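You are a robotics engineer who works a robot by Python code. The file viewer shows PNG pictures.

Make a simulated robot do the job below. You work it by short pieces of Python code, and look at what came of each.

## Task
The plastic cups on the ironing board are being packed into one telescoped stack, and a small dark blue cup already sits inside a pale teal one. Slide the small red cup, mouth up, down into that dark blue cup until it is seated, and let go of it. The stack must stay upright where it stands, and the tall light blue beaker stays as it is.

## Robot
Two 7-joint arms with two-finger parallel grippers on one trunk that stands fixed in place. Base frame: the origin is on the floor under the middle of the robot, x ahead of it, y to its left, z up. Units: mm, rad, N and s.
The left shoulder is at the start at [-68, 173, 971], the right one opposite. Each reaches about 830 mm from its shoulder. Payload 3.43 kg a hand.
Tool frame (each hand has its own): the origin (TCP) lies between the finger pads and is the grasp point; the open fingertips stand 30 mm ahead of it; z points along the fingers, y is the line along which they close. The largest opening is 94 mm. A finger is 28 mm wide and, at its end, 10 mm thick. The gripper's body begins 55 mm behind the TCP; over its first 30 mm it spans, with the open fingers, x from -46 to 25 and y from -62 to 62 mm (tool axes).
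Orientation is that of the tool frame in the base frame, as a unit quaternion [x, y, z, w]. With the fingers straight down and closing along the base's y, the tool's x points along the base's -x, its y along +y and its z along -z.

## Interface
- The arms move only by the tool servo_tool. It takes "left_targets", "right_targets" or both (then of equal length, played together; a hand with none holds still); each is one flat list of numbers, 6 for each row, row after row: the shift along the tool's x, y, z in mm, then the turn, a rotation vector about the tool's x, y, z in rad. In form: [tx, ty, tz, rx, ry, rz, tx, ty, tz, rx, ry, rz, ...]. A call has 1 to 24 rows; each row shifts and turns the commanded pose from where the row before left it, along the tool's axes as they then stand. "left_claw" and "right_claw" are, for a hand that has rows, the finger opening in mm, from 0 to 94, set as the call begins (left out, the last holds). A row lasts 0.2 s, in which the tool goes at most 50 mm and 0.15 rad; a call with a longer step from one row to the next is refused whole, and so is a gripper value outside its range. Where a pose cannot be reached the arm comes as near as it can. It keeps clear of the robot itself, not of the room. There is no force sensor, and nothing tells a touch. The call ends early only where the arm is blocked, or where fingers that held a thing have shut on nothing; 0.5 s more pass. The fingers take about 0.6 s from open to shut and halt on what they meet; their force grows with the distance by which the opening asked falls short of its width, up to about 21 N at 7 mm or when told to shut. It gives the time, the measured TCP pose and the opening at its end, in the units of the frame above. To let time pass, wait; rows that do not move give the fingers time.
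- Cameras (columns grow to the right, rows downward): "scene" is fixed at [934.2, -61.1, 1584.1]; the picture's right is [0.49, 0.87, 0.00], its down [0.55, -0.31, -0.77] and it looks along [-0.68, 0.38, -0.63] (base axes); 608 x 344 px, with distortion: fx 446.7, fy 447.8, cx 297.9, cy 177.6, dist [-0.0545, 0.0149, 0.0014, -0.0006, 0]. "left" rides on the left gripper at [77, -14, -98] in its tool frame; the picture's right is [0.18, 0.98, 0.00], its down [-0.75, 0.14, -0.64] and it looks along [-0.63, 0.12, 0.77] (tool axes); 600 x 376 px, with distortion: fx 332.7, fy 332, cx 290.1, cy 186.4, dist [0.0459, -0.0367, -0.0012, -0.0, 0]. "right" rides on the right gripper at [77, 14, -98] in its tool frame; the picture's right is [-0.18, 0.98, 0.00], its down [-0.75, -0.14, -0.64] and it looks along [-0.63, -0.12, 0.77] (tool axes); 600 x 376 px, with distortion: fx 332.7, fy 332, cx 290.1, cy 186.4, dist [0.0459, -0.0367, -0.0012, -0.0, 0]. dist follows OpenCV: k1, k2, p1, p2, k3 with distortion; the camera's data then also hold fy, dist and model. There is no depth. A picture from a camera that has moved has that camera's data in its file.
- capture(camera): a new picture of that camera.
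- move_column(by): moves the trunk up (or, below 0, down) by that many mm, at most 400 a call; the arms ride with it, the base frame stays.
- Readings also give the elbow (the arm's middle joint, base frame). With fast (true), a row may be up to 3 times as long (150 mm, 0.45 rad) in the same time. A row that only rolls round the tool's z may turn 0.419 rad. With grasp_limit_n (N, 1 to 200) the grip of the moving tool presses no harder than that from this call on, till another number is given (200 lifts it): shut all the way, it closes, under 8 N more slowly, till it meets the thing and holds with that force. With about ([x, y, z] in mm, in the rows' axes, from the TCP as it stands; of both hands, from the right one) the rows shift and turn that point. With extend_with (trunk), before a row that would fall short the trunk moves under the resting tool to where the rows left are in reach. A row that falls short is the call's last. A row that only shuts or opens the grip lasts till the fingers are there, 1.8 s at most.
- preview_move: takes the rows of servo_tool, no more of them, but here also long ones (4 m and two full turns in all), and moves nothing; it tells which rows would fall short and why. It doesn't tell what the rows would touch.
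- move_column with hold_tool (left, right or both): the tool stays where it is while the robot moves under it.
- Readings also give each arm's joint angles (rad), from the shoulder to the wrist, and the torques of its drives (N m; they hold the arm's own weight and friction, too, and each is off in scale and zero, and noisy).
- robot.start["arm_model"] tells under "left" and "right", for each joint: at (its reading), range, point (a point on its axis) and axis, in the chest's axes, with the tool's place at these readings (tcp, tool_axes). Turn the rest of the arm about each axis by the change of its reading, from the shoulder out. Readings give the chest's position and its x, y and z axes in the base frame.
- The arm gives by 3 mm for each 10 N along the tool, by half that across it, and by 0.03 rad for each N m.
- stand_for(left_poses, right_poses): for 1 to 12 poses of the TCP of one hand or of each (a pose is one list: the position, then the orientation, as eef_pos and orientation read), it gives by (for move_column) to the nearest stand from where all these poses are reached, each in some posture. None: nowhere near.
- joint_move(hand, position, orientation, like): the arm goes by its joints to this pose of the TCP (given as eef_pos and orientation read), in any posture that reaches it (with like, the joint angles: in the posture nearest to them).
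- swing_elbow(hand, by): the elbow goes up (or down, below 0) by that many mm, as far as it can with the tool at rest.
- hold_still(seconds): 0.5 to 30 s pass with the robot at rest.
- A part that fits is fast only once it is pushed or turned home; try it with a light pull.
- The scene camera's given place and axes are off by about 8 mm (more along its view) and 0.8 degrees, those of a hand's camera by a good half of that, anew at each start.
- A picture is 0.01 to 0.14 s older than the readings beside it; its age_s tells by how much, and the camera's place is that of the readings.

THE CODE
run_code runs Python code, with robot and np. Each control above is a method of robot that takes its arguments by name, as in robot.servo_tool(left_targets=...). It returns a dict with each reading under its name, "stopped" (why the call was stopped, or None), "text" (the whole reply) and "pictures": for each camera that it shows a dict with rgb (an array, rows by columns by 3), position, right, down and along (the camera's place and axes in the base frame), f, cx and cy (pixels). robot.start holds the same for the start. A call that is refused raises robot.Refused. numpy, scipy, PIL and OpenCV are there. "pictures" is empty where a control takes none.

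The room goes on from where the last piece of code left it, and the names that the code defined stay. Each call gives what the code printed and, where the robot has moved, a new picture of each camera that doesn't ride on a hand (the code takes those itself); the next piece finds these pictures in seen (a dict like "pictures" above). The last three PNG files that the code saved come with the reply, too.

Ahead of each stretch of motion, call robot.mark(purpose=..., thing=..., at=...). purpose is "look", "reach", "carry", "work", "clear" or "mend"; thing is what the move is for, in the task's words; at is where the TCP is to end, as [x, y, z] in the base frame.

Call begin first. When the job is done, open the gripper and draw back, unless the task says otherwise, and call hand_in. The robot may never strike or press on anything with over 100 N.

Request:
begin()

```text
The code runs in /workdir/runs/start0.
time: 0.0
left_eef_pos: [275.2, 329.9, 1206.5]
left_orientation: [0.0, 1.0, 0.0, -0.001]
left_width: 94.2
left_joint angles: [0.188, 0.009, 0.274, 0.981, -0.394, 1.979, -0.134]
left_joint torques: [-1.65, -9.9, 1.36, -4.81, -0.07, -0.01, -0.06]
left_elbow: [20.1, 280.9, 1264.8]
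right_eef_pos: [296.8, 3.0, 1176.4]
right_orientation: [-0.001, 1.0, 0.0, 0.0]
right_width: 93.8
right_joint angles: [-0.869, 0.377, -0.052, 1.009, -0.356, 1.88, 0.702]
right_joint torques: [-5.6, -9.63, 1.36, -5.43, 0.09, 0.12, -0.14]
right_elbow: [78.6, -164.7, 1260.0]
trunk travel left (down, up): [-249.0, 86.0]
chest position: [-97.9, -0.2, 975.5]
chest axes: [[0.9865, 0.0, -0.1638], [0.0, 1.0, 0.0], [0.1638, 0.0, 0.9865]]
at 0 s; pictures: scene
```

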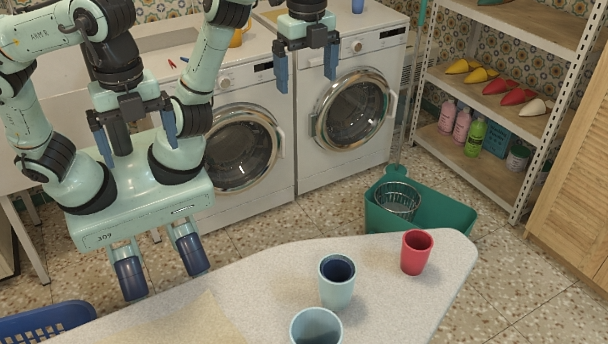

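```python
from PIL import Image
import cv2
print(robot.start.keys())
print(robot.start['text'])
P={}
for c in ['scene','left','right']:
    r=robot.capture(camera=c)
    p=r['pictures'][c]; P[c]=p
    print(c,{k:v for k,v in p.items() if k!='rgb'})
    im=Image.fromarray(p['rgb']); im=im.resize((im.width*2,im.height*2),Image.LANCZOS); im.save(f'{c}.png')
print(robot.start['arm_model'])
```

```text
dict_keys(['stopped', 'text', 'time', 'left_eef_pos', 'left_orientation', 'left_width', 'left_joint angles', 'left_joint torques', 'left_elbow', 'right_eef_pos', 'right_orientation', 'right_width', 'right_joint angles', 'right_joint torques', 'right_elbow', 'trunk travel left (down, up)', 'chest position', 'chest axes', 'pictures', 'arm_model'])
time: 0.0
left_eef_pos: [275.2, 329.9, 1206.5]
left_orientation: [0.0, 1.0, 0.0, -0.001]
left_width: 94.2
left_joint angles: [0.188, 0.009, 0.274, 0.981, -0.394, 1.979, -0.134]
left_joint torques: [-1.65, -9.9, 1.36, -4.81, -0.07, -0.01, -0.06]
left_elbow: [20.1, 280.9, 1264.8]
right_eef_pos: [296.8, 3.0, 1176.4]
right_orientation: [-0.001, 1.0, 0.0, 0.0]
right_width: 93.8
right_joint angles: [-0.869, 0.377, -0.052, 1.009, -0.356, 1.88, 0.702]
right_joint torques: [-5.6, -9.63, 1.36, -5.43, 0.09, 0.12, -0.14]
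right_elbow: [78.6, -164.7, 1260.0]
trunk travel left (down, up): [-249.0, 86.0]
chest position: [-97.9, -0.2, 975.5]
chest axes: [[0.9865, 0.0, -0.1638], [0.0, 1.0, 0.0], [0.1638, 0.0, 0.9865]]
scene {'position': array([ 934.2,  -61.1, 1584.1]), 'right': array([0.4859, 0.874 , 0.    ]), 'down': array([ 0.5531, -0.3075, -0.7743]), 'along': array([-0.6768,  0.3762, -0.6328]), 'f': 446.7, 'cx': 297.9, 'cy': 177.6, 'fy': 447.8, 'dist': array([-0.0545,  0.0149,  0.0014, -0.0006,  0.    ]), 'model': 'radial', 'age_s': 0.08}
left {'position': array([ 198.3,  317.2, 1304.2]), 'right': array([-0.1854,  0.9826, -0.0011]), 'down': array([0.7529, 0.1428, 0.6425]), 'along': array([ 0.6314,  0.1183, -0.7663]), 'f': 332.7, 'cx': 290.1, 'cy': 186.4, 'fy': 332.0, 'dist': array([ 0.0459, -0.0367, -0.0012, -0.    ,  0.    ]), 'model': 'radial', 'age_s': 0.041}
right {'position': array([ 219.4,   17.6, 1274.4]), 'right': array([ 1.836e-01,  9.830e-01, -5.000e-04]), 'down': array([ 0.7545, -0.1407,  0.6411]), 'along': array([ 0.6302, -0.1181, -0.7675]), 'f': 332.7, 'cx': 290.1, 'cy': 186.4, 'fy': 332.0, 'dist': array([ 0.0459, -0.0367, -0.0012, -0.    ,  0.    ]), 'model': 'radial', 'age_s': 0.019}
{'left': {'at': [0.18867, 0.00785, 0.27349, 0.98105, -0.39462, 1.97868, -0.13456], 'range': [[-2.25147, 2.25147], [-1.46608, 2.05949], [-2.56563, 2.56563], [0.03491, 2.56563], [-2.86234, 2.86234], [-2.00713, 2.00713], [-3.00197, 3.00197]], 'point': [[30.0, 119.2, -148.5], [30.0, 173.4, 0.0], [30.7, 206.7, 90.8], [67.9, 281.5, 303.5], [127.7, 305.0, 382.2], [296.2, 329.9, 491.5], [307.6, 329.9, 422.5]], 'axis': [[0.0, 0.3429, 0.9394], [-0.1876, 0.9227, -0.3368], [-0.0077, -0.3443, -0.9389], [0.0847, 0.9353, -0.3437], [-0.8324, -0.1232, -0.5403], [-0.1323, 0.991, -0.022], [-0.1639, 0.0, 0.9865]], 'slides':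 [False, False, False, False, False, False, False], 'tcp': [329.7, 329.9, 289.3], 'tool_axes': [[-0.9865, 0.0001, -0.1639], [0.0001, 1.0, 0.0], [0.1639, 0.0, -0.9865]]}, 'right': {'at': [-0.8697, 0.37769, -0.05288, 1.00915, -0.35605, 1.88042, 0.70197], 'range': [[-2.25147, 2.25147], [-1.46608, 2.05949], [-2.56563, 2.56563], [0.03491, 2.56563], [-2.86234, 2.86234], [-2.00713, 2.00713], [-3.00197, 3.00197]], 'point': [[30.0, -119.2, -148.5], [30.0, -173.4, 0.0], [53.0, -178.7, 93.8], [129.4, -163.8, 308.6], [188.0, -121.3, 379.9], [323.1, 3.2, 464.8], [334.6, 3.2, 395.7]], 'axis': [[0.0, 0.3429, -0.9394], [-0.7642, 0.6059, 0.2212], [0.2379, -0.054, 0.9698], [-0.7315, 0.647, 0.2154], [0.6676, 0.615, 0.4196], [-0.6371, 0.7635, -0.1054], [0.1635, 0.0002, -0.9866]], 'slides': [False, False, False, False, False, False, False], 'tcp': [356.6, 3.2, 262.5], 'tool_axes': [[-0.9866, -0.0001, -0.1635], [-0.0001, 1.0, 0.0002], [0.1635, 0.0002, -0.9866]]}}
at 0 s; pictures: scene.png, left.png, right.png
```

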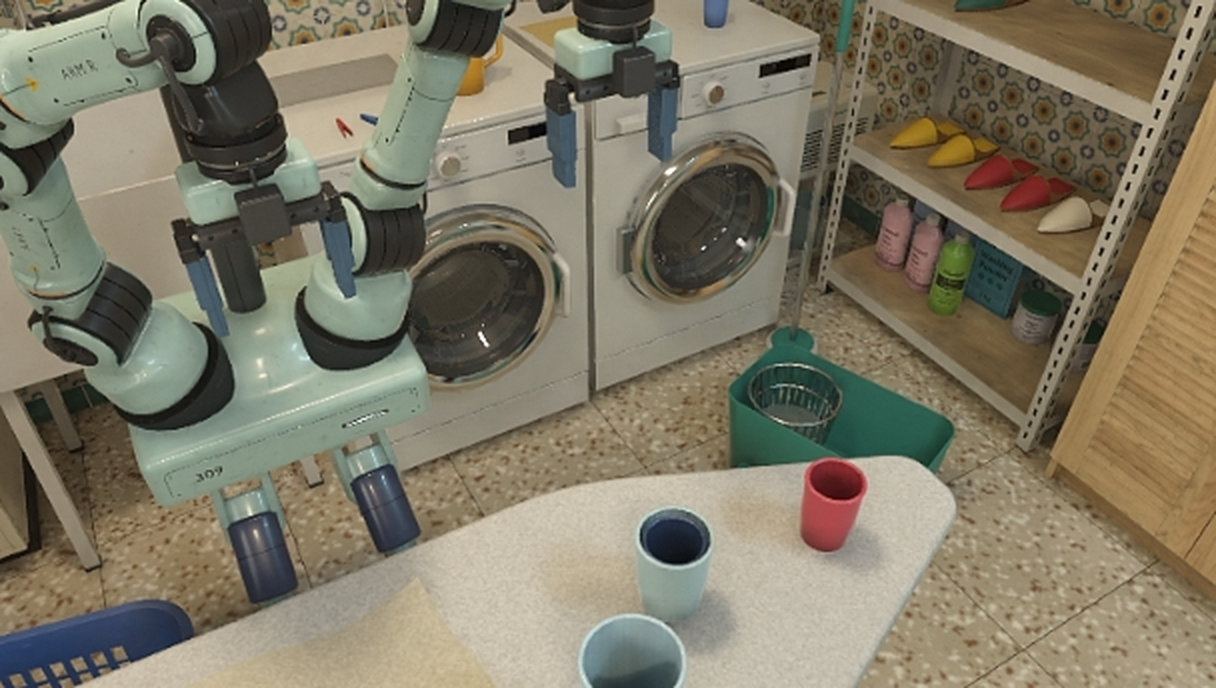

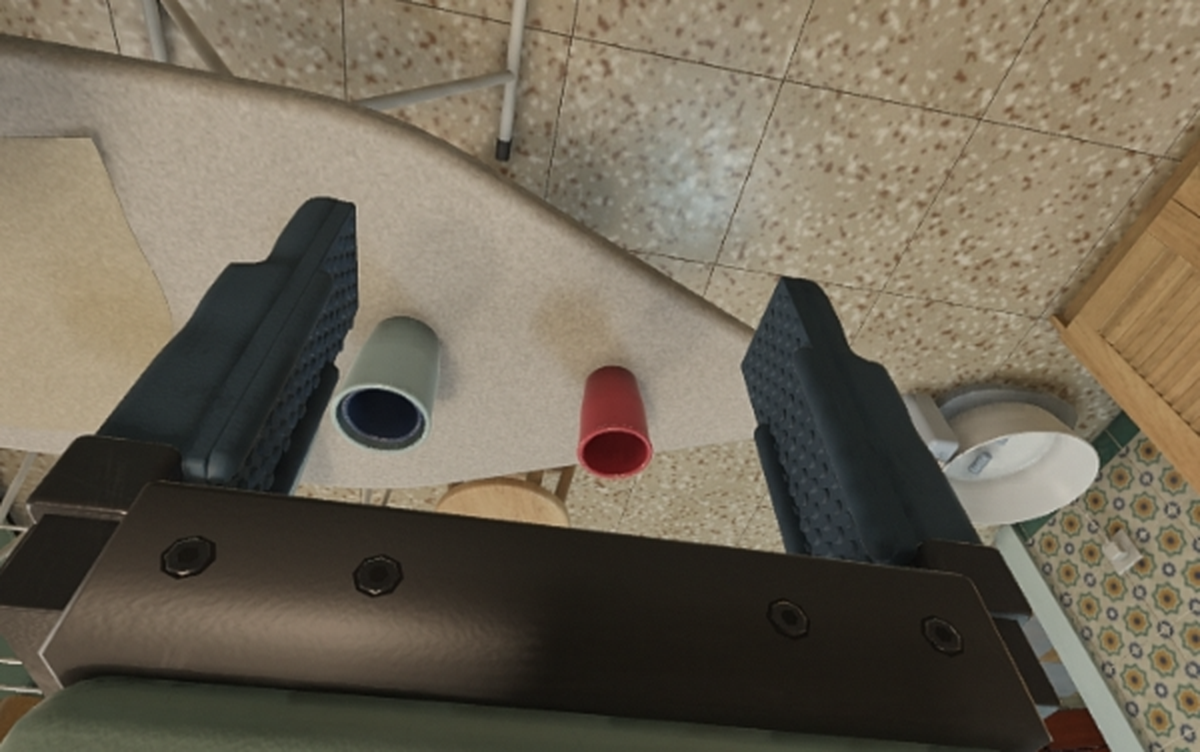

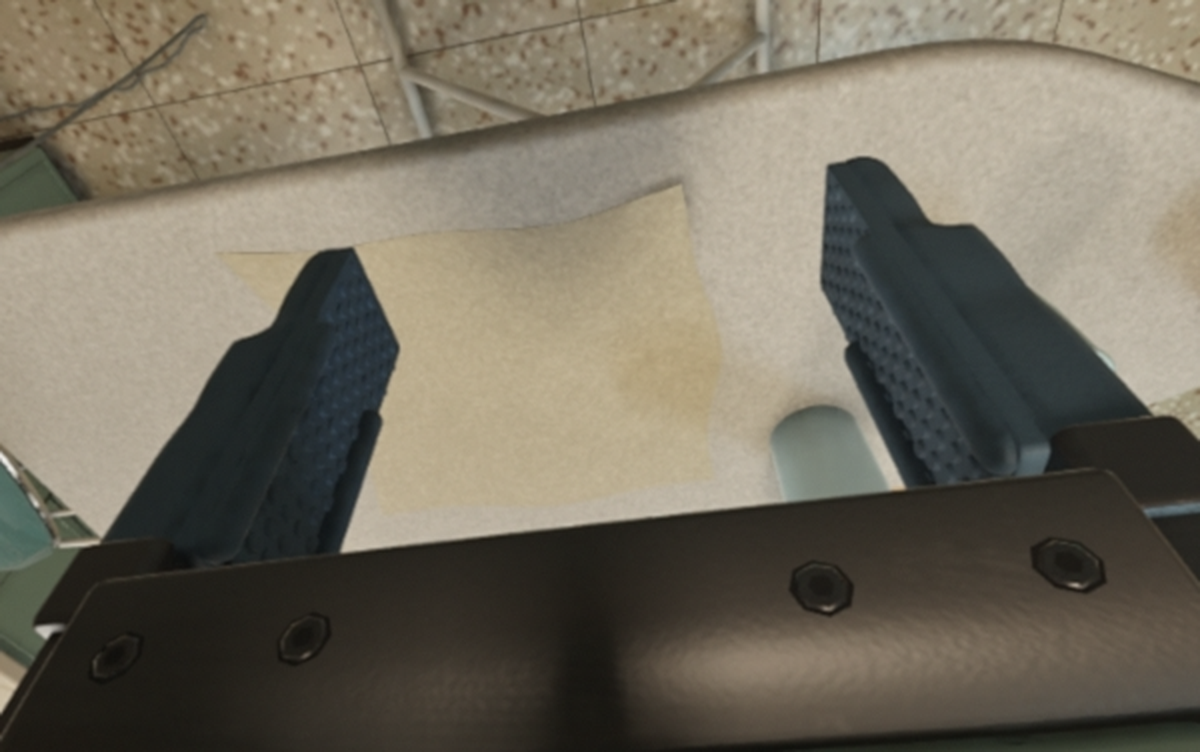

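```python
def crop(p,box,s,name):
    im=Image.fromarray(p['rgb']).crop(box); im=im.resize((im.width*s,im.height*s),Image.BICUBIC); im.save(name); return im
crop(P['scene'],(280,215,450,344),7,'a.png')
crop(P['left'],(150,145,340,255),7,'b.png')
def ray(p,u,v):
    K=np.array([[p['f'],0,p['cx']],[0,p['fy'],p['cy']],[0,0,1]])
    n=cv2.undistortPoints(np.array([[[u,v]]],float),K,np.array(p['dist']))[0,0]
    d=p['right']*n[0]+p['down']*n[1]+p['along']; return d/np.linalg.norm(d)
def proj(p,X):
    X=np.atleast_2d(X)-p['position']
    c=np.stack([X@p['right'],X@p['down'],X@p['along']],1)
    K=np.array([[p['f'],0,p['cx']],[0,p['fy'],p['cy']],[0,0,1]])
    return cv2.projectPoints(c,np.zeros(3),np.zeros(3),K,np.array(p['dist']))[0][:,0]
def tri(obs):
    A=np.zeros((3,3));b=np.zeros(3)
    for p,u,v in obs:
        d=ray(p,u,v);M=np.eye(3)-np.outer(d,d);A+=M;b+=M@p['position']
    X=np.linalg.solve(A,b)
    return X,[ (proj(p,X)[0]-[u,v]).round(1) for p,u,v in obs]
print(tri([(P['scene'],417.5,239.5),(P['left'],307.3,226)]))
print(tri([(P['scene'],337,268),(P['left'],190.3,207.5)]))
```

```text
(array([544.71592324, 409.0463405 , 969.59845507]), [array([-0.8,  0.4]), array([0.9, 0.7])])
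(array([531.35722841, 241.09869732, 974.96377408]), [array([ 0.4, -0.1]), array([-0.5, -0.3])])
at 0 s; pictures: a.png, b.png
```

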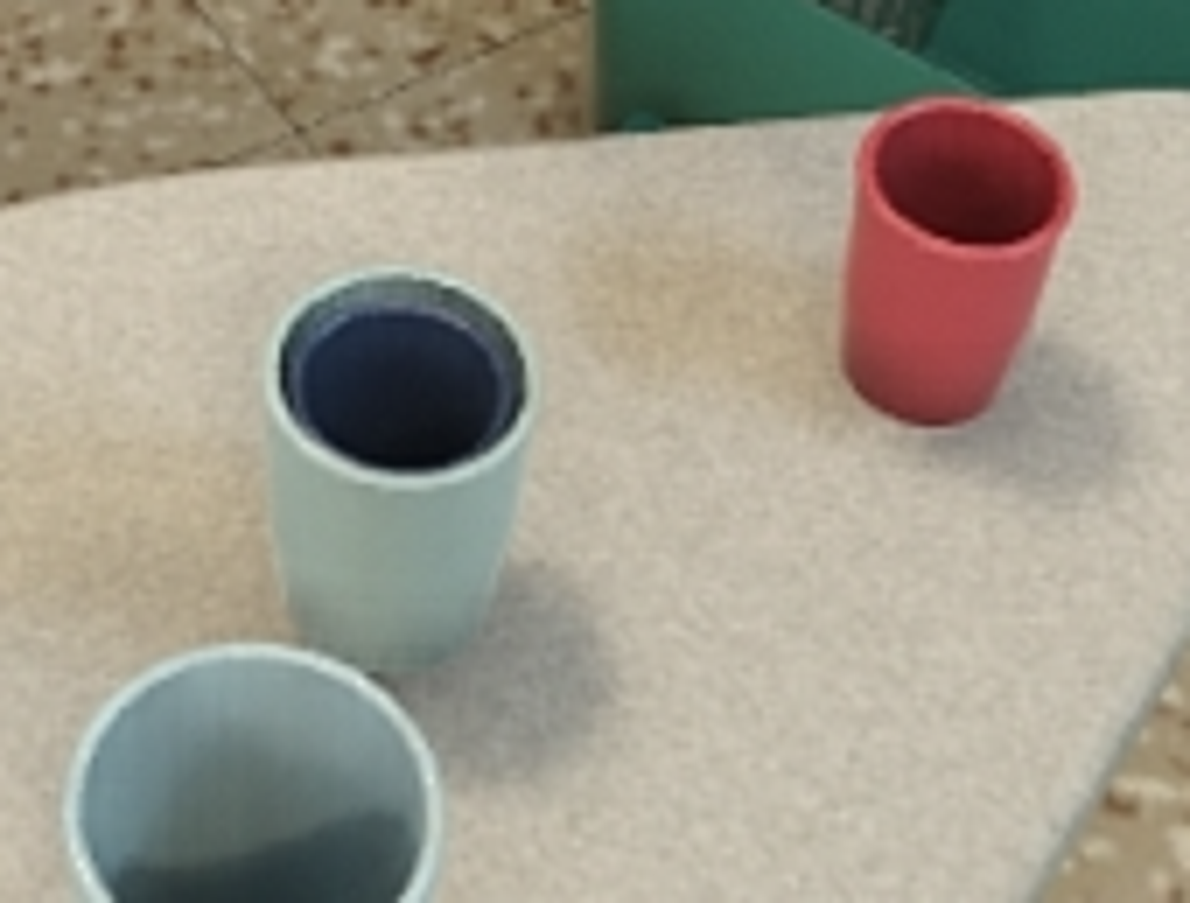

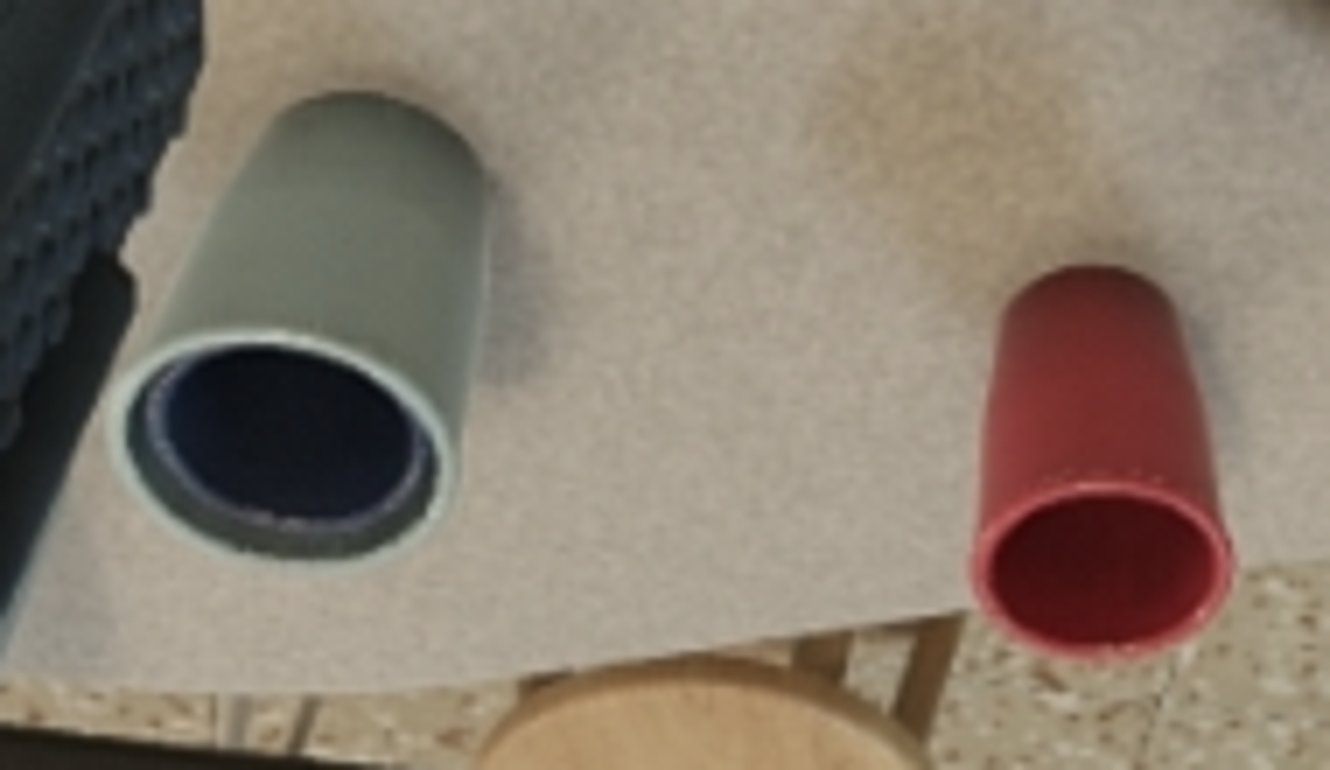

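```python
from scipy.optimize import least_squares
def px(pts,box,s): return (np.array(pts,float)+0.5)/s-0.5+np.array(box[:2])
def onz(p,uv,z):
    out=[]
    for u,v in uv:
        d=ray(p,u,v); out.append(p['position']+d*(z-p['position'][2])/d[2])
    return np.array(out)
def fitc(obs,x0):
    def res(x):
        return np.concatenate([np.linalg.norm(onz(p,uv,x[2])[:,:2]-x[:2],axis=1)-x[3] for p,uv in obs])
    r=least_squares(res,x0); return r.x.round(1),r.fun.round(1)
def fitz(p,uv,z):
    X=onz(p,uv,z)[:,:2]
    r=least_squares(lambda x:np.linalg.norm(X-x[:2],axis=1)-x[2],[*X.mean(0),25]); return r.x.round(1),r.fun.round(1)
A=(280,215);B=(150,145)
S,L=P['scene'],P['left']
red_s=px([(855,162),(955,96),(1076,190),(985,261),(890,112),(1040,122),(890,227),(1050,238)],A,7)
red_l=px([(971,570),(1100,480),(1235,570),(1105,662),(1010,507),(1195,507),(1010,635),(1195,635)],B,7)
teal_s=px([(266,372),(395,265),(538,385),(405,491),(305,297),(495,297),(305,455),(500,458)],A,7)
teal_l=px([(108,425),(255,328),(458,475),(310,575),(160,352),(390,372),(180,535),(420,545)],B,7)
for n,a,b in [('red',red_s,red_l),('teal',teal_s,teal_l)]:
    x,f=fitc([(S,a),(L,b)],[540,300,970,28]); print(n,x,f)
    print(fitz(S,a,x[2]),fitz(L,b,x[2]))
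redb_s=px([(843,362),(865,402),(925,427),(975,416),(997,390)],A,7)
redb_l=px([(1003,315),(1035,280),(1090,264),(1140,274),(1172,305)],B,7)
tealb_l=px([(275,120),(310,97),(360,90),(420,104),(465,137),(485,175)],B,7)
tealb_s=px([(300,630),(350,663),(395,670),(440,660),(478,625)],A,7)
for z in [870,880,890,900]:
    print(z,fitz(S,redb_s,z)[0],fitz(L,redb_l,z)[0],fitz(S,tealb_s,z)[0],fitz(L,tealb_l,z)[0])
blue_l=px([(165,410),(200,475),(290,518),(370,503),(415,450),(195,362)],B,7)
blue_s=px([(300,385),(325,332),(395,309),(470,335),(500,385),(490,430)],A,7)
for z in [960,965,970,975]:
    print(z,fitz(S,blue_s,z)[0],fitz(L,blue_l,z)[0])
```

```text
red [544.8 409.  970.1  28.5] [-0.6  1.6  1.8  1.1 -0.6  4.1  0.   0.5  0.6  0.  -2.5 -1.7  1.  -2.
 -0.9 -2.5]
(array([545.2, 410.6,  29.4]), array([-0. , -0. , -0.6,  0.7, -1.1,  1.6,  0.6, -1.1])) (array([544.3, 407.3,  27.4]), array([ 0. ,  0.1,  0.1,  0.2,  0.3, -0.5, -0.5,  0.3]))
teal [533.5 240.7 977.5  33.7] [ 1.5  1.4 -2.   1.9  1.   0.1  2.7 -0.9 -2.2 -1.1  0.9  0.2 -2.4 -0.4
 -1.4  0.9]
(array([532.8, 239.1,  34.4]), array([-0.9,  0.8, -1. ,  0.9, -0.7,  0.8,  0.7, -0.7])) (array([533.9, 242.3,  33. ]), array([ 0.1,  0.4,  0. ,  0.1, -0.3, -0.2, -0.1, -0. ]))
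870 [533.2 425.8  22.5] [563.9 412.3  22. ] [519.6 249.2  28.3] [549.3 238.2  26.2]
880 [538.8 419.   22.2] [555.5 410.1  21.5] [525.4 244.9  27.9] [541.2 240.1  25.6]
890 [544.4 412.2  21.8] [547.1 407.9  21. ] [531.2 240.5  27.5] [533.1 241.9  25. ]
900 [550.  405.3  21.5] [538.7 405.7  20.5] [537.1 236.2  27.1] [525.  243.7  24.4]
960 [524.5 245.2  25.4] [544.4 239.4  24.5]
965 [527.8 242.7  25.2] [539.4 240.6  24.1]
970 [531.1 240.3  25. ] [534.4 241.7  23.7]
975 [534.3 237.8  24.8] [529.3 242.8  23.4]
at 0 s; pictures: none, as the robot has not moved
```

```python
from scipy.spatial.transform import Rotation as Rot, Slerp
bk_s=px([(65,810),(250,643),(442,815),(120,690),(385,693),(85,890),(425,890)],A,7)
bk_r=px([(771,436),(790,413),(820,405),(850,414),(860,428)],(0,0),2)
print(fitz(P['right'],bk_r,892))
for z in [990,1010,1030]: print(z,fitz(S,bk_s,z)[0])
R0=Rot.from_quat([0,1,0,0])
def ori(tilt,yaw): return Rot.from_euler('z',yaw,degrees=True)*Rot.from_euler('y',-tilt,degrees=True)*R0
print(ori(30,0).as_matrix().round(2))
def rel(p0,r0,p1,r1): return list(r0.inv().apply(np.array(p1)-p0))+list((r0.inv()*r1).as_rotvec())
p0=np.array(robot.start['left_eef_pos']);r0=Rot.from_quat(robot.start['left_orientation'])
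for t in [0,15,25,35,45]:
    o=ori(t,15);z=o.apply([0,0,1])
    ps=[np.array([545,409,970+45])-12*z,np.array([545,409,970])-12*z,np.array([545,409,1075])-12*z,np.array([533,241,1075])-12*z,np.array([533,241,1010])-12*z]
    print(t,robot.stand_for(left_poses=[[*map(float,p),*map(float,o.as_quat())] for p in ps])['text'])
    rows=rel(p0,r0,ps[0],o)
    for a,b in zip(ps[:-1],ps[1:]): rows+=rel(a,o,b,o)
    print(robot.preview_move(left_targets=[float(x) for x in rows])['text'])
```

```text
(array([633.9, 131.8,  35. ]), array([-0.5,  0.8,  0. , -1.1,  0.8]))
990 [623.8 141.9  40.4]
1010 [634.3 135.1  39. ]
1030 [644.7 128.3  37.7]
[[-0.87  0.    0.5 ]
 [ 0.    1.    0.  ]
 [-0.5   0.   -0.87]]
0 by: None
left hand would fall short: row 1, 2, 3, 4, 5 (row 1: joint 6 at its end (1 is at the shoulder); short by 171.0 mm and 0.122 rad; the last pose is in reach with the trunk moved by 50.0 mm; with extend_with the robot looks for a place from which the rows are in reach)
15 by: None
left hand would fall short: row 1, 2, 3, 4 (row 1: the arm is stretched; short by 72.0 mm and 0.07 rad; another posture of the arm reaches the last pose; with extend_with the robot looks for a place from which the rows are in reach)
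25 by: None
left hand would fall short: row 3 (row 3: the arm is stretched; short by 35.0 mm and 0.0 rad; another posture of the arm reaches the last pose; with extend_with the robot looks for a place from which the rows are in reach)
35 by: None
every row is in reach
45 by: 0.0
every row is in reach
at 0 s; pictures: scene
```

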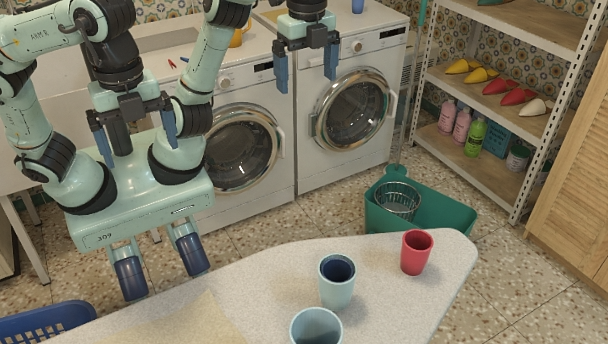

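```python
CAMP=r0.inv().apply(L['position']-p0); CAMR={k:r0.inv().apply(L[k]) for k in ['right','down','along']}
def vcam(p,r):
    c=dict(L); c['position']=p+r.apply(CAMP)
    for k in CAMR: c[k]=r.apply(CAMR[k])
    return c
def ring(c,r,n=36):
    a=np.linspace(0,2*np.pi,n,endpoint=False); return np.array(c)+r*np.stack([np.cos(a),np.sin(a),0*a],1)
for W,t,y in [((425,378,1100),38,6),((420,370,1095),32,4),((430,375,1080),33,2),((410,365,1110),30,4)]:
    c=vcam(np.array(W),ori(t,y));print(W,t,y)
    for C,r in [((533,241,977),34),((533,241,892),26),((545,409,970),28),((545,409,892),22)]:
        q=proj(c,ring(C,r));print('  ',q.min(0).round(),q.max(0).round())
    print(robot.preview_move(left_targets=[float(x) for x in rel(p0,r0,W,ori(t,y))])['text'])
```

```text
(425, 378, 1100) 38 6
   [  7. -47.] [126.  32.]
   [  61. -140.] [139. -68.]
   [273.  38.] [341.  80.]
   [291. -43.] [342.  -1.]
every row is in reach
(420, 370, 1095) 32 4
   [39.  4.] [146.  74.]
   [ 89. -77.] [159. -14.]
   [282.  74.] [347. 112.]
   [297.   2.] [345.  40.]
every row is in reach
(430, 375, 1080) 33 2
   [24. 12.] [138.  81.]
   [ 77. -76.] [152. -12.]
   [282.  78.] [351. 117.]
   [298.   0.] [349.  40.]
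every row is in reach
(410, 365, 1110) 30 4
   [62.  9.] [159.  76.]
   [107. -63.] [171.  -5.]
   [285.  75.] [347. 112.]
   [299.  10.] [344.  45.]
every row is in reach
at 0 s; pictures: scene
```

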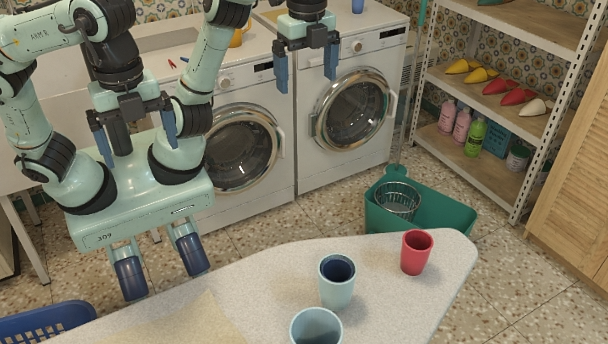

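```python
def path_rows(pa,ra,ctrl,rb,n,ease=True):
    pts=np.array([pa]+list(ctrl),float)
    def bez(s):
        q=pts.copy()
        while len(q)>1: q=q[:-1]*(1-s)+q[1:]*s
        return q[0]
    sl=Slerp([0,1],Rot.concatenate([ra,rb]))
    ts=np.linspace(0,1,n+1)
    ss=0.35*ts+0.65*(3*ts**2-2*ts**3) if ease else ts
    poses=[(bez(s),sl(min(max(s,0),1))) for s in ss]
    return to_rows(poses),poses
def to_rows(poses):
    rows=[]
    for (a,ra_),(b,rb_) in zip(poses[:-1],poses[1:]): rows+=rel(np.array(a),ra_,b,rb_)
    return [float(x) for x in rows]
def shot(name,s=2):
    r=robot.capture(camera='left');p=r['pictures']['left']
    im=Image.fromarray(p['rgb']); im.resize((im.width*s,im.height*s),Image.BICUBIC).save(name); return p
W1=np.array([420,368,1080.]);R1=ori(26,3)
rows,_=path_rows(p0,r0,[W1],R1,7)
pv=robot.preview_move(left_targets=rows)['text'];print(pv)
if 'every row' in pv:
    robot.mark(purpose='reach',thing='small red cup',at=W1.tolist())
    r=robot.servo_tool(left_targets=rows,left_claw=94);print(r['text'])
    L1=shot('l1.png');print({k:v for k,v in L1.items() if k!='rgb'})
    M1=r
```

```text
every row is in reach
time: 1.9
left_eef_pos: [418.6, 368.1, 1080.9]
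left_orientation: [-0.027, 0.974, 0.006, 0.227]
left_width: 94.2
left_joint angles: [0.302, 0.075, 0.15, 1.347, -0.253, 1.045, -0.162]
left_joint torques: [-2.28, -12.81, 1.49, -6.16, -0.02, -0.61, 0.0]
left_elbow: [38.8, 292.2, 1251.3]
right_eef_pos: [296.7, 3.0, 1176.5]
right_orientation: [-0.001, 1.0, 0.0, 0.0]
right_width: 93.8
right_joint angles: [-0.869, 0.377, -0.052, 1.009, -0.356, 1.88, 0.702]
right_joint torques: [-5.52, -9.28, 1.45, -5.28, 0.08, 0.07, -0.11]
right_elbow: [78.6, -164.7, 1260.0]
left joints allow a turn about the tool's z of: [2.793, -3.142]
trunk travel left (down, up): [-249.0, 86.0]
chest position: [-98.0, -0.3, 975.5]
chest axes: [[0.9865, 0.0, -0.1637], [0.0, 1.0, 0.0001], [0.1637, -0.0001, 0.9865]]
{'position': array([ 308.6,  348.8, 1133.6]), 'right': array([-0.2168,  0.9727, -0.083 ]), 'down': array([0.383 , 0.1629, 0.9093]), 'along': array([ 0.8979,  0.1654, -0.4079]), 'f': 332.7, 'cx': 290.1, 'cy': 186.4, 'fy': 332.0, 'dist': array([ 0.0459, -0.0367, -0.0012, -0.    ,  0.    ]), 'model': 'radial', 'age_s': 0.019}
at 2 s; pictures: scene, l1.png
```

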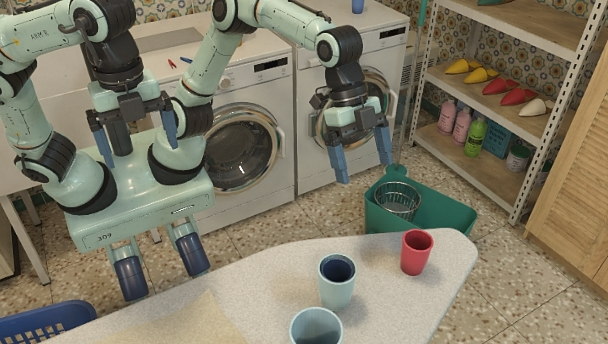

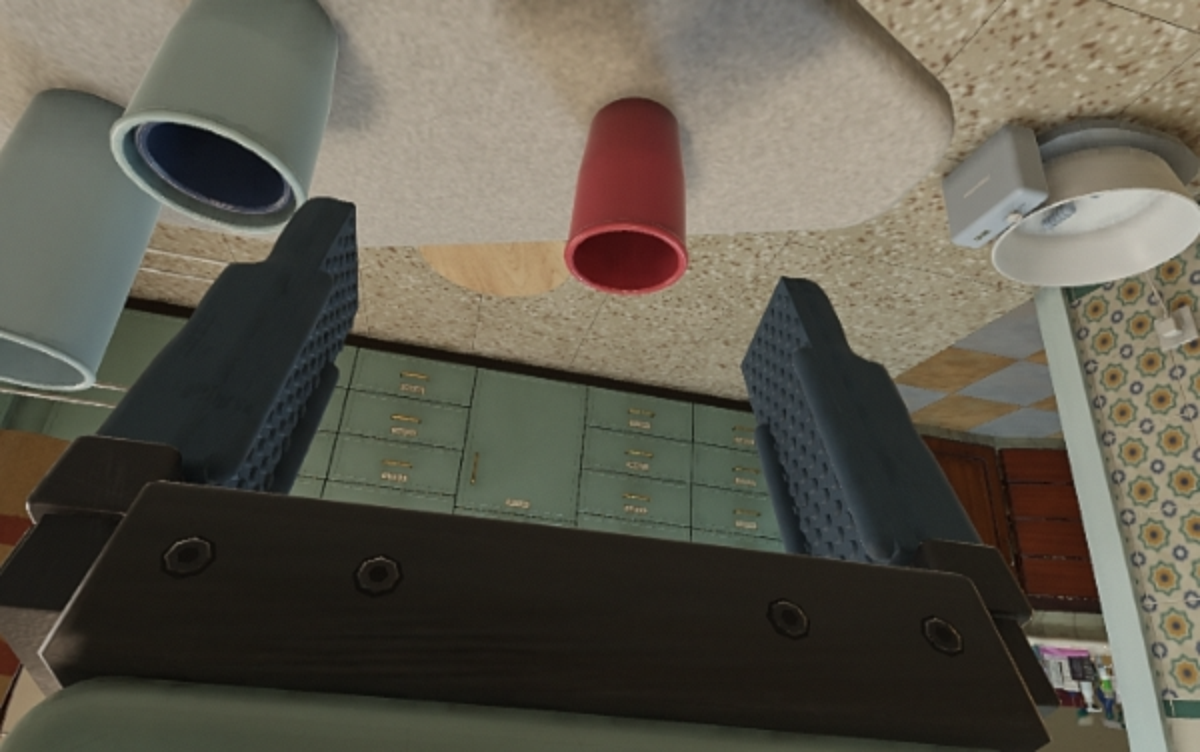

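```python
S1=seen['scene']
crop(L1,(265,40,365,155),8,'a.png')
crop(L1,(45,0,185,125),8,'b.png')
im=Image.new('RGB',(1280,720))
im.paste(crop(L1,(120,90,200,180),8,'c.png'),(0,0)); im.paste(crop(L1,(360,125,440,215),8,'c.png'),(640,0)); im.save('c.png')
c=vcam(np.zeros(3),Rot.identity())
print(proj(c,np.array([[14,-47.1,30],[-14,-47.1,30],[14,47.1,30],[-14,47.1,30],[0,0,0]],float)))
```

```text
[[176.16499764  86.88151057]
 [178.33433602 145.30821803]
 [399.48892623 125.86727249]
 [376.57245514 175.84286357]
 [285.64997319 178.26484674]]
at 2 s; pictures: a.png, b.png, c.png
```

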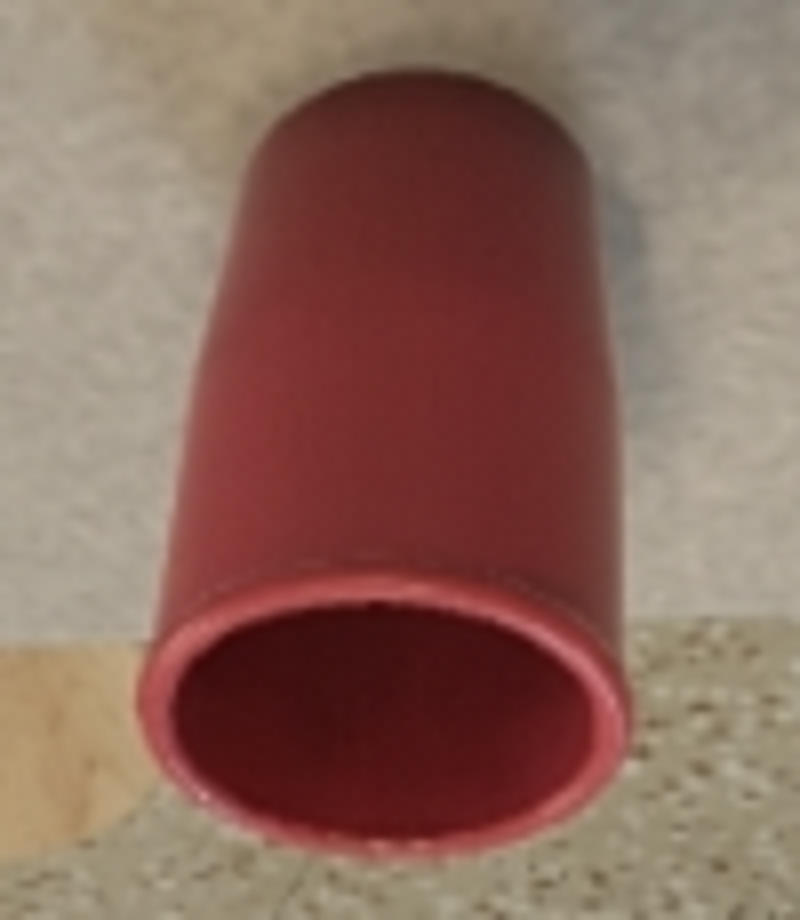

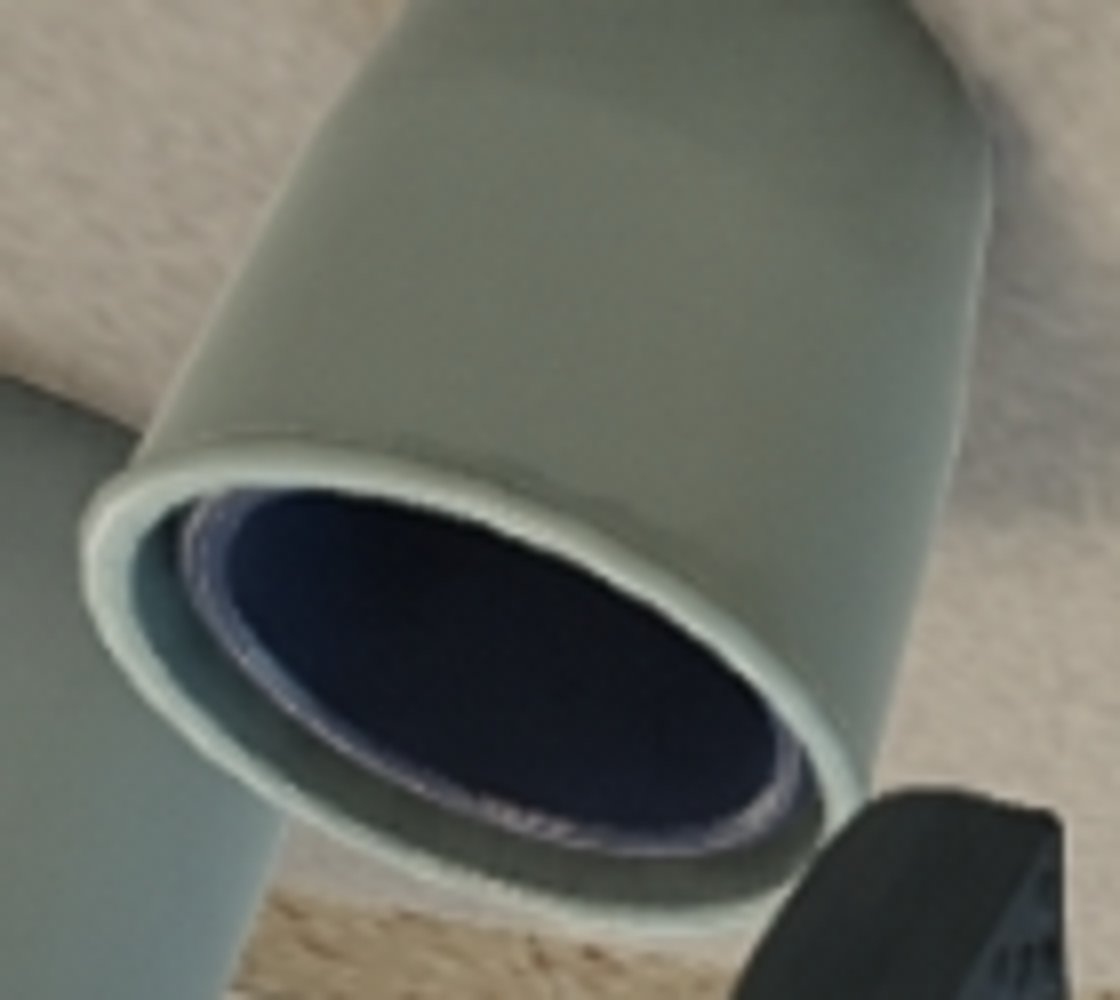

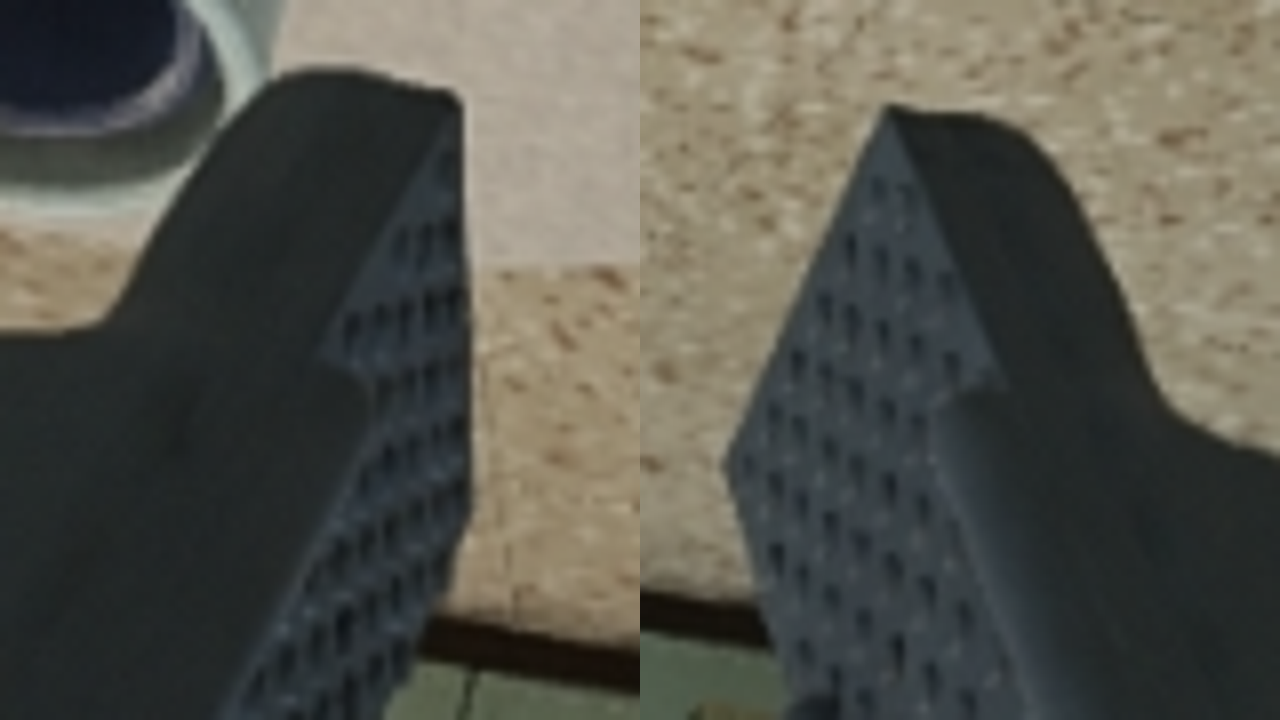

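```python
from scipy.ndimage import map_coordinates
def corr(p,e):
    M=np.stack([p['right'],p['down'],p['along']],1)
    U,_,Vt=np.linalg.svd(M);M=U@Vt
    M2=M@Rot.from_rotvec(e[3:]).as_matrix()
    c=dict(p);c['position']=p['position']+M@e[:3];c['right'],c['down'],c['along']=M2.T
    return c
def sil(c,C,R,rt,a,axis=None):
    Q=Rot.identity() if axis is None else axis
    X=np.array(C)+R*Q.apply(np.stack([np.cos(a),np.sin(a),0*a],1));T=Q.apply(np.stack([-np.sin(a),np.cos(a),0*a],1))
    n=np.cross(T,c['position']-X);n/=np.linalg.norm(n,axis=1)[:,None]
    return proj(c,X+rt*n)
AA=np.linspace(0,2*np.pi,181)
def cdist(q,uv):
    a=q[:-1];d=q[1:]-a;m=(a+q[1:])/2
    i=np.argmin(((uv[:,None]-m[None])**2).sum(2),1)
    n=np.stack([d[i,1],-d[i,0]],1);n/=np.linalg.norm(n,axis=1)[:,None]
    return ((uv-a[i])*n).sum(1)
C1=(265,40);D1=(45,0)
red_1=px([(137,700),(375,568),(633,722),(390,860),(190,618),(560,620),(200,812),(570,815),(280,582),(470,580)],C1,8)
redi_1=px([(171,710),(375,602),(596,730),(385,838),(230,634),(530,646),(230,795),(530,806)],C1,8)
redb_1=px([(270,130),(330,87),(420,67),(500,82),(560,118)],C1,8)
teal_1=px([(80,560),(110,488),(270,443),(450,468),(620,545),(780,668),(855,775),(660,935),(480,905),(300,822),(160,705),(100,625)],D1,8)
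teali_1=px([(133,575),(175,507),(290,487),(450,515),(620,592),(760,693),(824,810),(770,892),(660,909),(480,876),(300,790),(180,680)],D1,8)
blue_1=px([(226,565),(255,635),(340,715),(450,778),(620,828),(700,824),(765,785),(778,740),(240,520)],D1,8)
redi_l=px([(991,570),(1100,493),(1216,570),(1105,647),(1025,517),(1180,517),(1025,622),(1180,624)],B,7)
teali_l=px([(125,428),(255,342),(440,475),(310,561),(170,367),(380,385),(190,522),(405,536)],B,7)
redi_s=px([(875,165),(955,107),(1058,190),(985,246),(903,121),(1028,131),(905,218),(1035,229)],A,7)
teali_s=px([(279,372),(395,276),(526,385),(405,473),(315,305),(487,305),(317,443),(490,445)],A,7)
tips=np.concatenate([px([(461,95),(473,512)],(120,90),8),px([(250,102),(84,468)],(360,125),8)])
T0=vcam(np.zeros(3),Rot.identity())
names=['ex','ey','ez','er1','er2','er3','sx','sy','sz','sr1','sr2','sr3','rx','ry','rz','rR','rt','tx','ty','tz','tR','bx','by','bz','zb','rb','tb','hw','tipz']
x0=np.array([0]*12+[545,409,969,26,1.8,533,241,976,32,533,241,971,892,21,26,12.5,30.])
def model(x):
    v=dict(zip(names,x));e=x[:6];s=x[6:12]
    l0,l1,sc=corr(L,e),corr(L1,e),corr(S,s)
    red=(v['rx'],v['ry'],v['rz']);te=(v['tx'],v['ty'],v['tz']);bl=(v['bx'],v['by'],v['bz']);rt=v['rt']
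    rb=(v['rx'],v['ry'],v['zb']);tb=(v['tx'],v['ty'],v['zb'])
    O=[(l0,red,v['rR'],rt,red_l),(l0,red,v['rR'],-rt,redi_l),(l1,red,v['rR'],rt,red_1),(l1,red,v['rR'],-rt,redi_1),(sc,red,v['rR'],rt,red_s),(sc,red,v['rR'],-rt,redi_s),
       (l0,te,v['tR'],rt,teal_l),(l0,te,v['tR'],-rt,teali_l),(l1,te,v['tR'],rt,teal_1),(l1,te,v['tR'],-rt,teali_1),(sc,te,v['tR'],rt,teal_s),(sc,te,v['tR'],-rt,teali_s),
       (l0,bl,v['rR'],-rt,blue_l),(l1,bl,v['rR'],-rt,blue_1),(sc,bl,v['rR'],-rt,blue_s),
       (l0,rb,v['rb'],0,redb_l),(l1,rb,v['rb'],0,redb_1),(sc,rb,v['rb'],0,redb_s),(l0,tb,v['tb'],0,tealb_l)]
    out=[cdist(sil(c,C,R,t,AA),uv)/0.5 for c,C,R,t,uv in O]
    h=v['hw'];z=v['tipz']
    out.append((proj(corr(T0,e),np.array([[h,-47.1,z],[-h,-47.1,z],[h,47.1,z],[-h,47.1,z]]))-tips).ravel()/0.7)
    out.append(np.r_[e[:3]/3.5,e[3:]/0.006,s[:3]/[7,7,14],s[3:]/0.011,(z-30)/1])
    return out
f=least_squares(lambda x:np.concatenate(model(x)),x0,x_scale='jac',loss='soft_l1')
sd=np.sqrt(np.diag(np.linalg.inv(f.jac.T@f.jac)))
for n,a,b in zip(names,f.x,sd):print(n,round(a,4),round(b,4))
for o in model(f.x):print(o.round(1))
X1=f.x
```

```text
ex 1.9549 0.3595
ey -2.653 1.5014
ez -7.8751 1.1819
er1 -0.002 0.0032
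er2 -0.001 0.0017
er3 -0.0008 0.0022
sx 6.0549 4.6865
sy 1.132 5.4057
sz -1.0076 5.6888
sr1 -0.0109 0.0064
sr2 -0.0012 0.0065
sr3 0.0086 0.0073
rx 553.7979 2.0501
ry 411.4859 0.5748
rz 959.6845 1.6019
rR 26.5715 0.1843
rt 1.7687 0.0629
tx 540.491 1.6921
ty 239.4731 0.7265
tz 969.4371 1.5428
tR 32.5328 0.2166
bx 540.167 1.7685
by 239.5742 0.7601
bz 963.8718 1.5705
zb 880.4279 1.9659
rb 21.9393 0.5394
tb 27.222 0.8391
hw 13.5395 0.2098
tipz 27.9898 1.6452
[-0.1  0.2 -0.9  0.3 -0.1  0.4  0.8 -0.3]
[ 0.9 -0.9 -0.1  0.  -0.1  0.4  1.7  0.1]
[-0.6 -0.4 -0.7  0.5 -0.4  0.2 -1.   0.7  0.4 -0.4]
[ 0.4 -0.4  0.6 -1.2  0.1  1.2 -0.7  0.2]
[-1.2 -0.1 -0.5 -0.8  0.3 -1.4 -1.   0.2]
[ 0.6 -0.6  0.7 -0.5  0.6 -1.  -0.1  0.8]
[-0.   0.6 -0.2  0.1  1.1  1.2  0.5 -0.2]
[-0.6 -0.6 -0.1 -0.7  0.9  0.6  0.1 -0.4]
[-0.5 -1.1 -0.4 -1.6 -0.3  0.9  0.2  0.6 -0.6 -0.   1.7  0.9]
[ 1.1 -0.  -0.4 -0.6  0.2 -0.5  0.5 -0.5 -1.1 -1.9 -1.7  0.2]
[ 0.8  0.2  1.  -0.7  1.1  0.  -0.7  0.6]
[ 0.4 -0.7  0.3  0.1  0.6 -0.8 -0.1  0.9]
[-0.4  0.6 -0.3  1.6  0.1 -0.8]
[ 0.8  0.  -0.1 -0.3 -0.8 -0.   1.3 -0.4  0.4]
[-0.2 -0.3 -0.2 -0.   0.1 -0.4]
[-0.2 -0.3 -0.6 -0.7  0. ]
[ 0.1  0.7  0.4  0.3 -0.4]
[ 0.2 -0.2 -0.1  0.1 -0.2]
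[ 0.2 -0.3 -0.4 -0.5 -0.   1.1]
[-0.1 -0.4  0.5  0.4 -0.4  0.2  0.  -0.4]
[ 0.6 -0.8 -2.3 -0.3 -0.2 -0.1  0.9  0.2 -0.1 -1.  -0.1  0.8 -2. ]
at 2 s; pictures: none, as the robot has not moved
```

```python
v=dict(zip(names,X1))
def profile(c,rgb,C,zs):
    g=rgb.astype(float);red=(g[...,0]-g[...,1])/(g.sum(2)+10);G=g[...,1]
    out=[]
    for z in zs:
        Cc=np.array([C[0],C[1],z]);d=c['position'][:2]-Cc[:2];D=np.linalg.norm(d);a0=np.arctan2(d[1],d[0]);rr=[]
        for sg in (1,-1):
            rs=np.arange(18,32,0.05);a=a0+sg*np.arccos(rs/D)
            q=proj(c,Cc+rs[:,None]*np.stack([np.cos(a),np.sin(a),0*a],1))
            pr=map_coordinates(G,[q[:,1],q[:,0]],order=3,mode='nearest');gr=np.gradient(pr);i=np.argmax(gr)
            w=np.clip(gr-0.4*gr[i],0,None)*(abs(rs-rs[i])<1.5);rr.append((w*rs).sum()/(w.sum()+1e-9))
        out.append((z,*rr,np.mean(rr)))
    return np.array(out)
np.set_printoptions(suppress=True,linewidth=160)
pr=profile(corr(L1,X1[:6]),L1['rgb'],(v['rx'],v['ry']),np.arange(882,961,4));pr[:,0]-=v['zb'];print(pr.round(1))
pc=np.array(M1['left_eef_pos'])
for t in [33,36,40]:
    o=ori(t,12);off=o.apply([-2,0,6])
    ps=[np.array([553.5,411.5,960])-off,np.array([553.5,411.5,1010])-off,np.array([550,370,1070])-off,np.array([540,239.5,1065])-off,np.array([540,239.5,1010])-off]
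    rows=rel(W1,R1,ps[0],o)
    for a,b in zip(ps[:-1],ps[1:]): rows+=rel(a,o,b,o)
    print(t,robot.preview_move(left_targets=[float(x) for x in rows])['text'])
```

```text
[[ 1.6 22.7 22.  22.3]
 [ 5.6 23.  22.4 22.7]
 [ 9.6 23.4 22.8 23.1]
 [13.6 23.8 23.2 23.5]
 [17.6 24.4 23.8 24.1]
 [21.6 24.9 24.2 24.5]
 [25.6 25.3 24.8 25.1]
 [29.6 25.8 25.4 25.6]
 [33.6 26.1 25.8 26. ]
 [37.6 26.2 26.1 26.1]
 [41.6 26.3 26.4 26.4]
 [45.6 26.4 26.5 26.5]
 [49.6 26.7 26.7 26.7]
 [53.6 26.8 26.9 26.8]
 [57.6 26.9 26.9 26.9]
 [61.6 27.2 27.1 27.1]
 [65.6 27.1 27.  27.1]
 [69.6 27.3 27.3 27.3]
 [73.6 28.4 28.  28.2]
 [77.6 28.9 28.7 28.8]]
33 every row is in reach
36 every row is in reach
40 every row is in reach
at 2 s; pictures: scene
```

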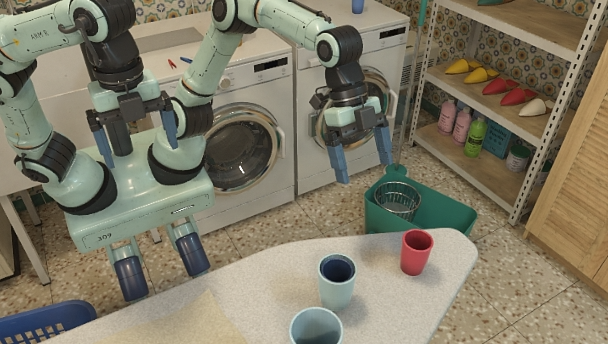

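```python
RG=ori(36,10);OFF=np.array([-3,0,8.])
G=np.array([553.8,411.5,959.7])-RG.apply(OFF);zt=RG.apply([0,0,1])
rows,poses=path_rows(W1,R1,[G-110*zt,G-50*zt,G],RG,9)
print(G,[p.round().tolist() for p,_ in poses])
pv=robot.preview_move(left_targets=rows)['text'];print(pv)
if 'every row' in pv:
    robot.mark(purpose='reach',thing='small red cup',at=G.tolist())
    M2=robot.servo_tool(left_targets=rows);print(M2['text'])
    L2=shot('l2.png')
    c=corr(L2,X1[:6]);im=cv2.resize(L2['rgb'],None,fx=2,fy=2,interpolation=cv2.INTER_CUBIC)
    for t in (1.8,-1.8):
        for q in sil(c,(v['rx'],v['ry'],v['rz']),v['rR'],t,AA[::3]): cv2.circle(im,tuple(int(round(k)) for k in (q+.5)*2-.5),1,(0,255,0),-1)
    Image.fromarray(im).save('l2o.png')
```

```text
[546.77897759 410.26200432 964.4087802 ] [[420.0, 368.0, 1080.0], [431.0, 373.0, 1075.0], [448.0, 381.0, 1066.0], [468.0, 389.0, 1053.0], [487.0, 396.0, 1036.0], [505.0, 401.0, 1018.0], [520.0, 405.0, 1000.0], [532.0, 408.0, 984.0], [541.0, 409.0, 972.0], [547.0, 410.0, 964.0]]
every row is in reach
time: 4.2
left_eef_pos: [547.3, 410.4, 965.3]
left_orientation: [-0.083, 0.947, 0.027, 0.309]
left_width: 94.2
left_joint angles: [0.304, 0.482, 0.082, 1.11, -0.305, 0.684, -0.065]
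left_joint torques: [-4.11, -17.56, 1.65, -6.95, -0.13, -0.79, -0.1]
left_elbow: [142.5, 313.6, 1174.0]
right_eef_pos: [296.8, 3.1, 1176.4]
right_orientation: [-0.001, 1.0, 0.0, 0.0]
right_width: 93.8
right_joint angles: [-0.869, 0.377, -0.052, 1.009, -0.356, 1.88, 0.702]
right_joint torques: [-5.58, -9.14, 1.41, -5.07, 0.1, 0.08, -0.1]
right_elbow: [78.6, -164.7, 1260.0]
left joints allow a turn about the tool's z of: [3.316, -3.665]
trunk travel left (down, up): [-249.0, 86.0]
chest position: [-97.9, -0.1, 975.5]
chest axes: [[0.9865, 0.0, -0.1638], [0.0, 1.0, -0.0001], [0.1638, 0.0001, 0.9865]]
at 4 s; pictures: scene, l2.png, l2o.png
```

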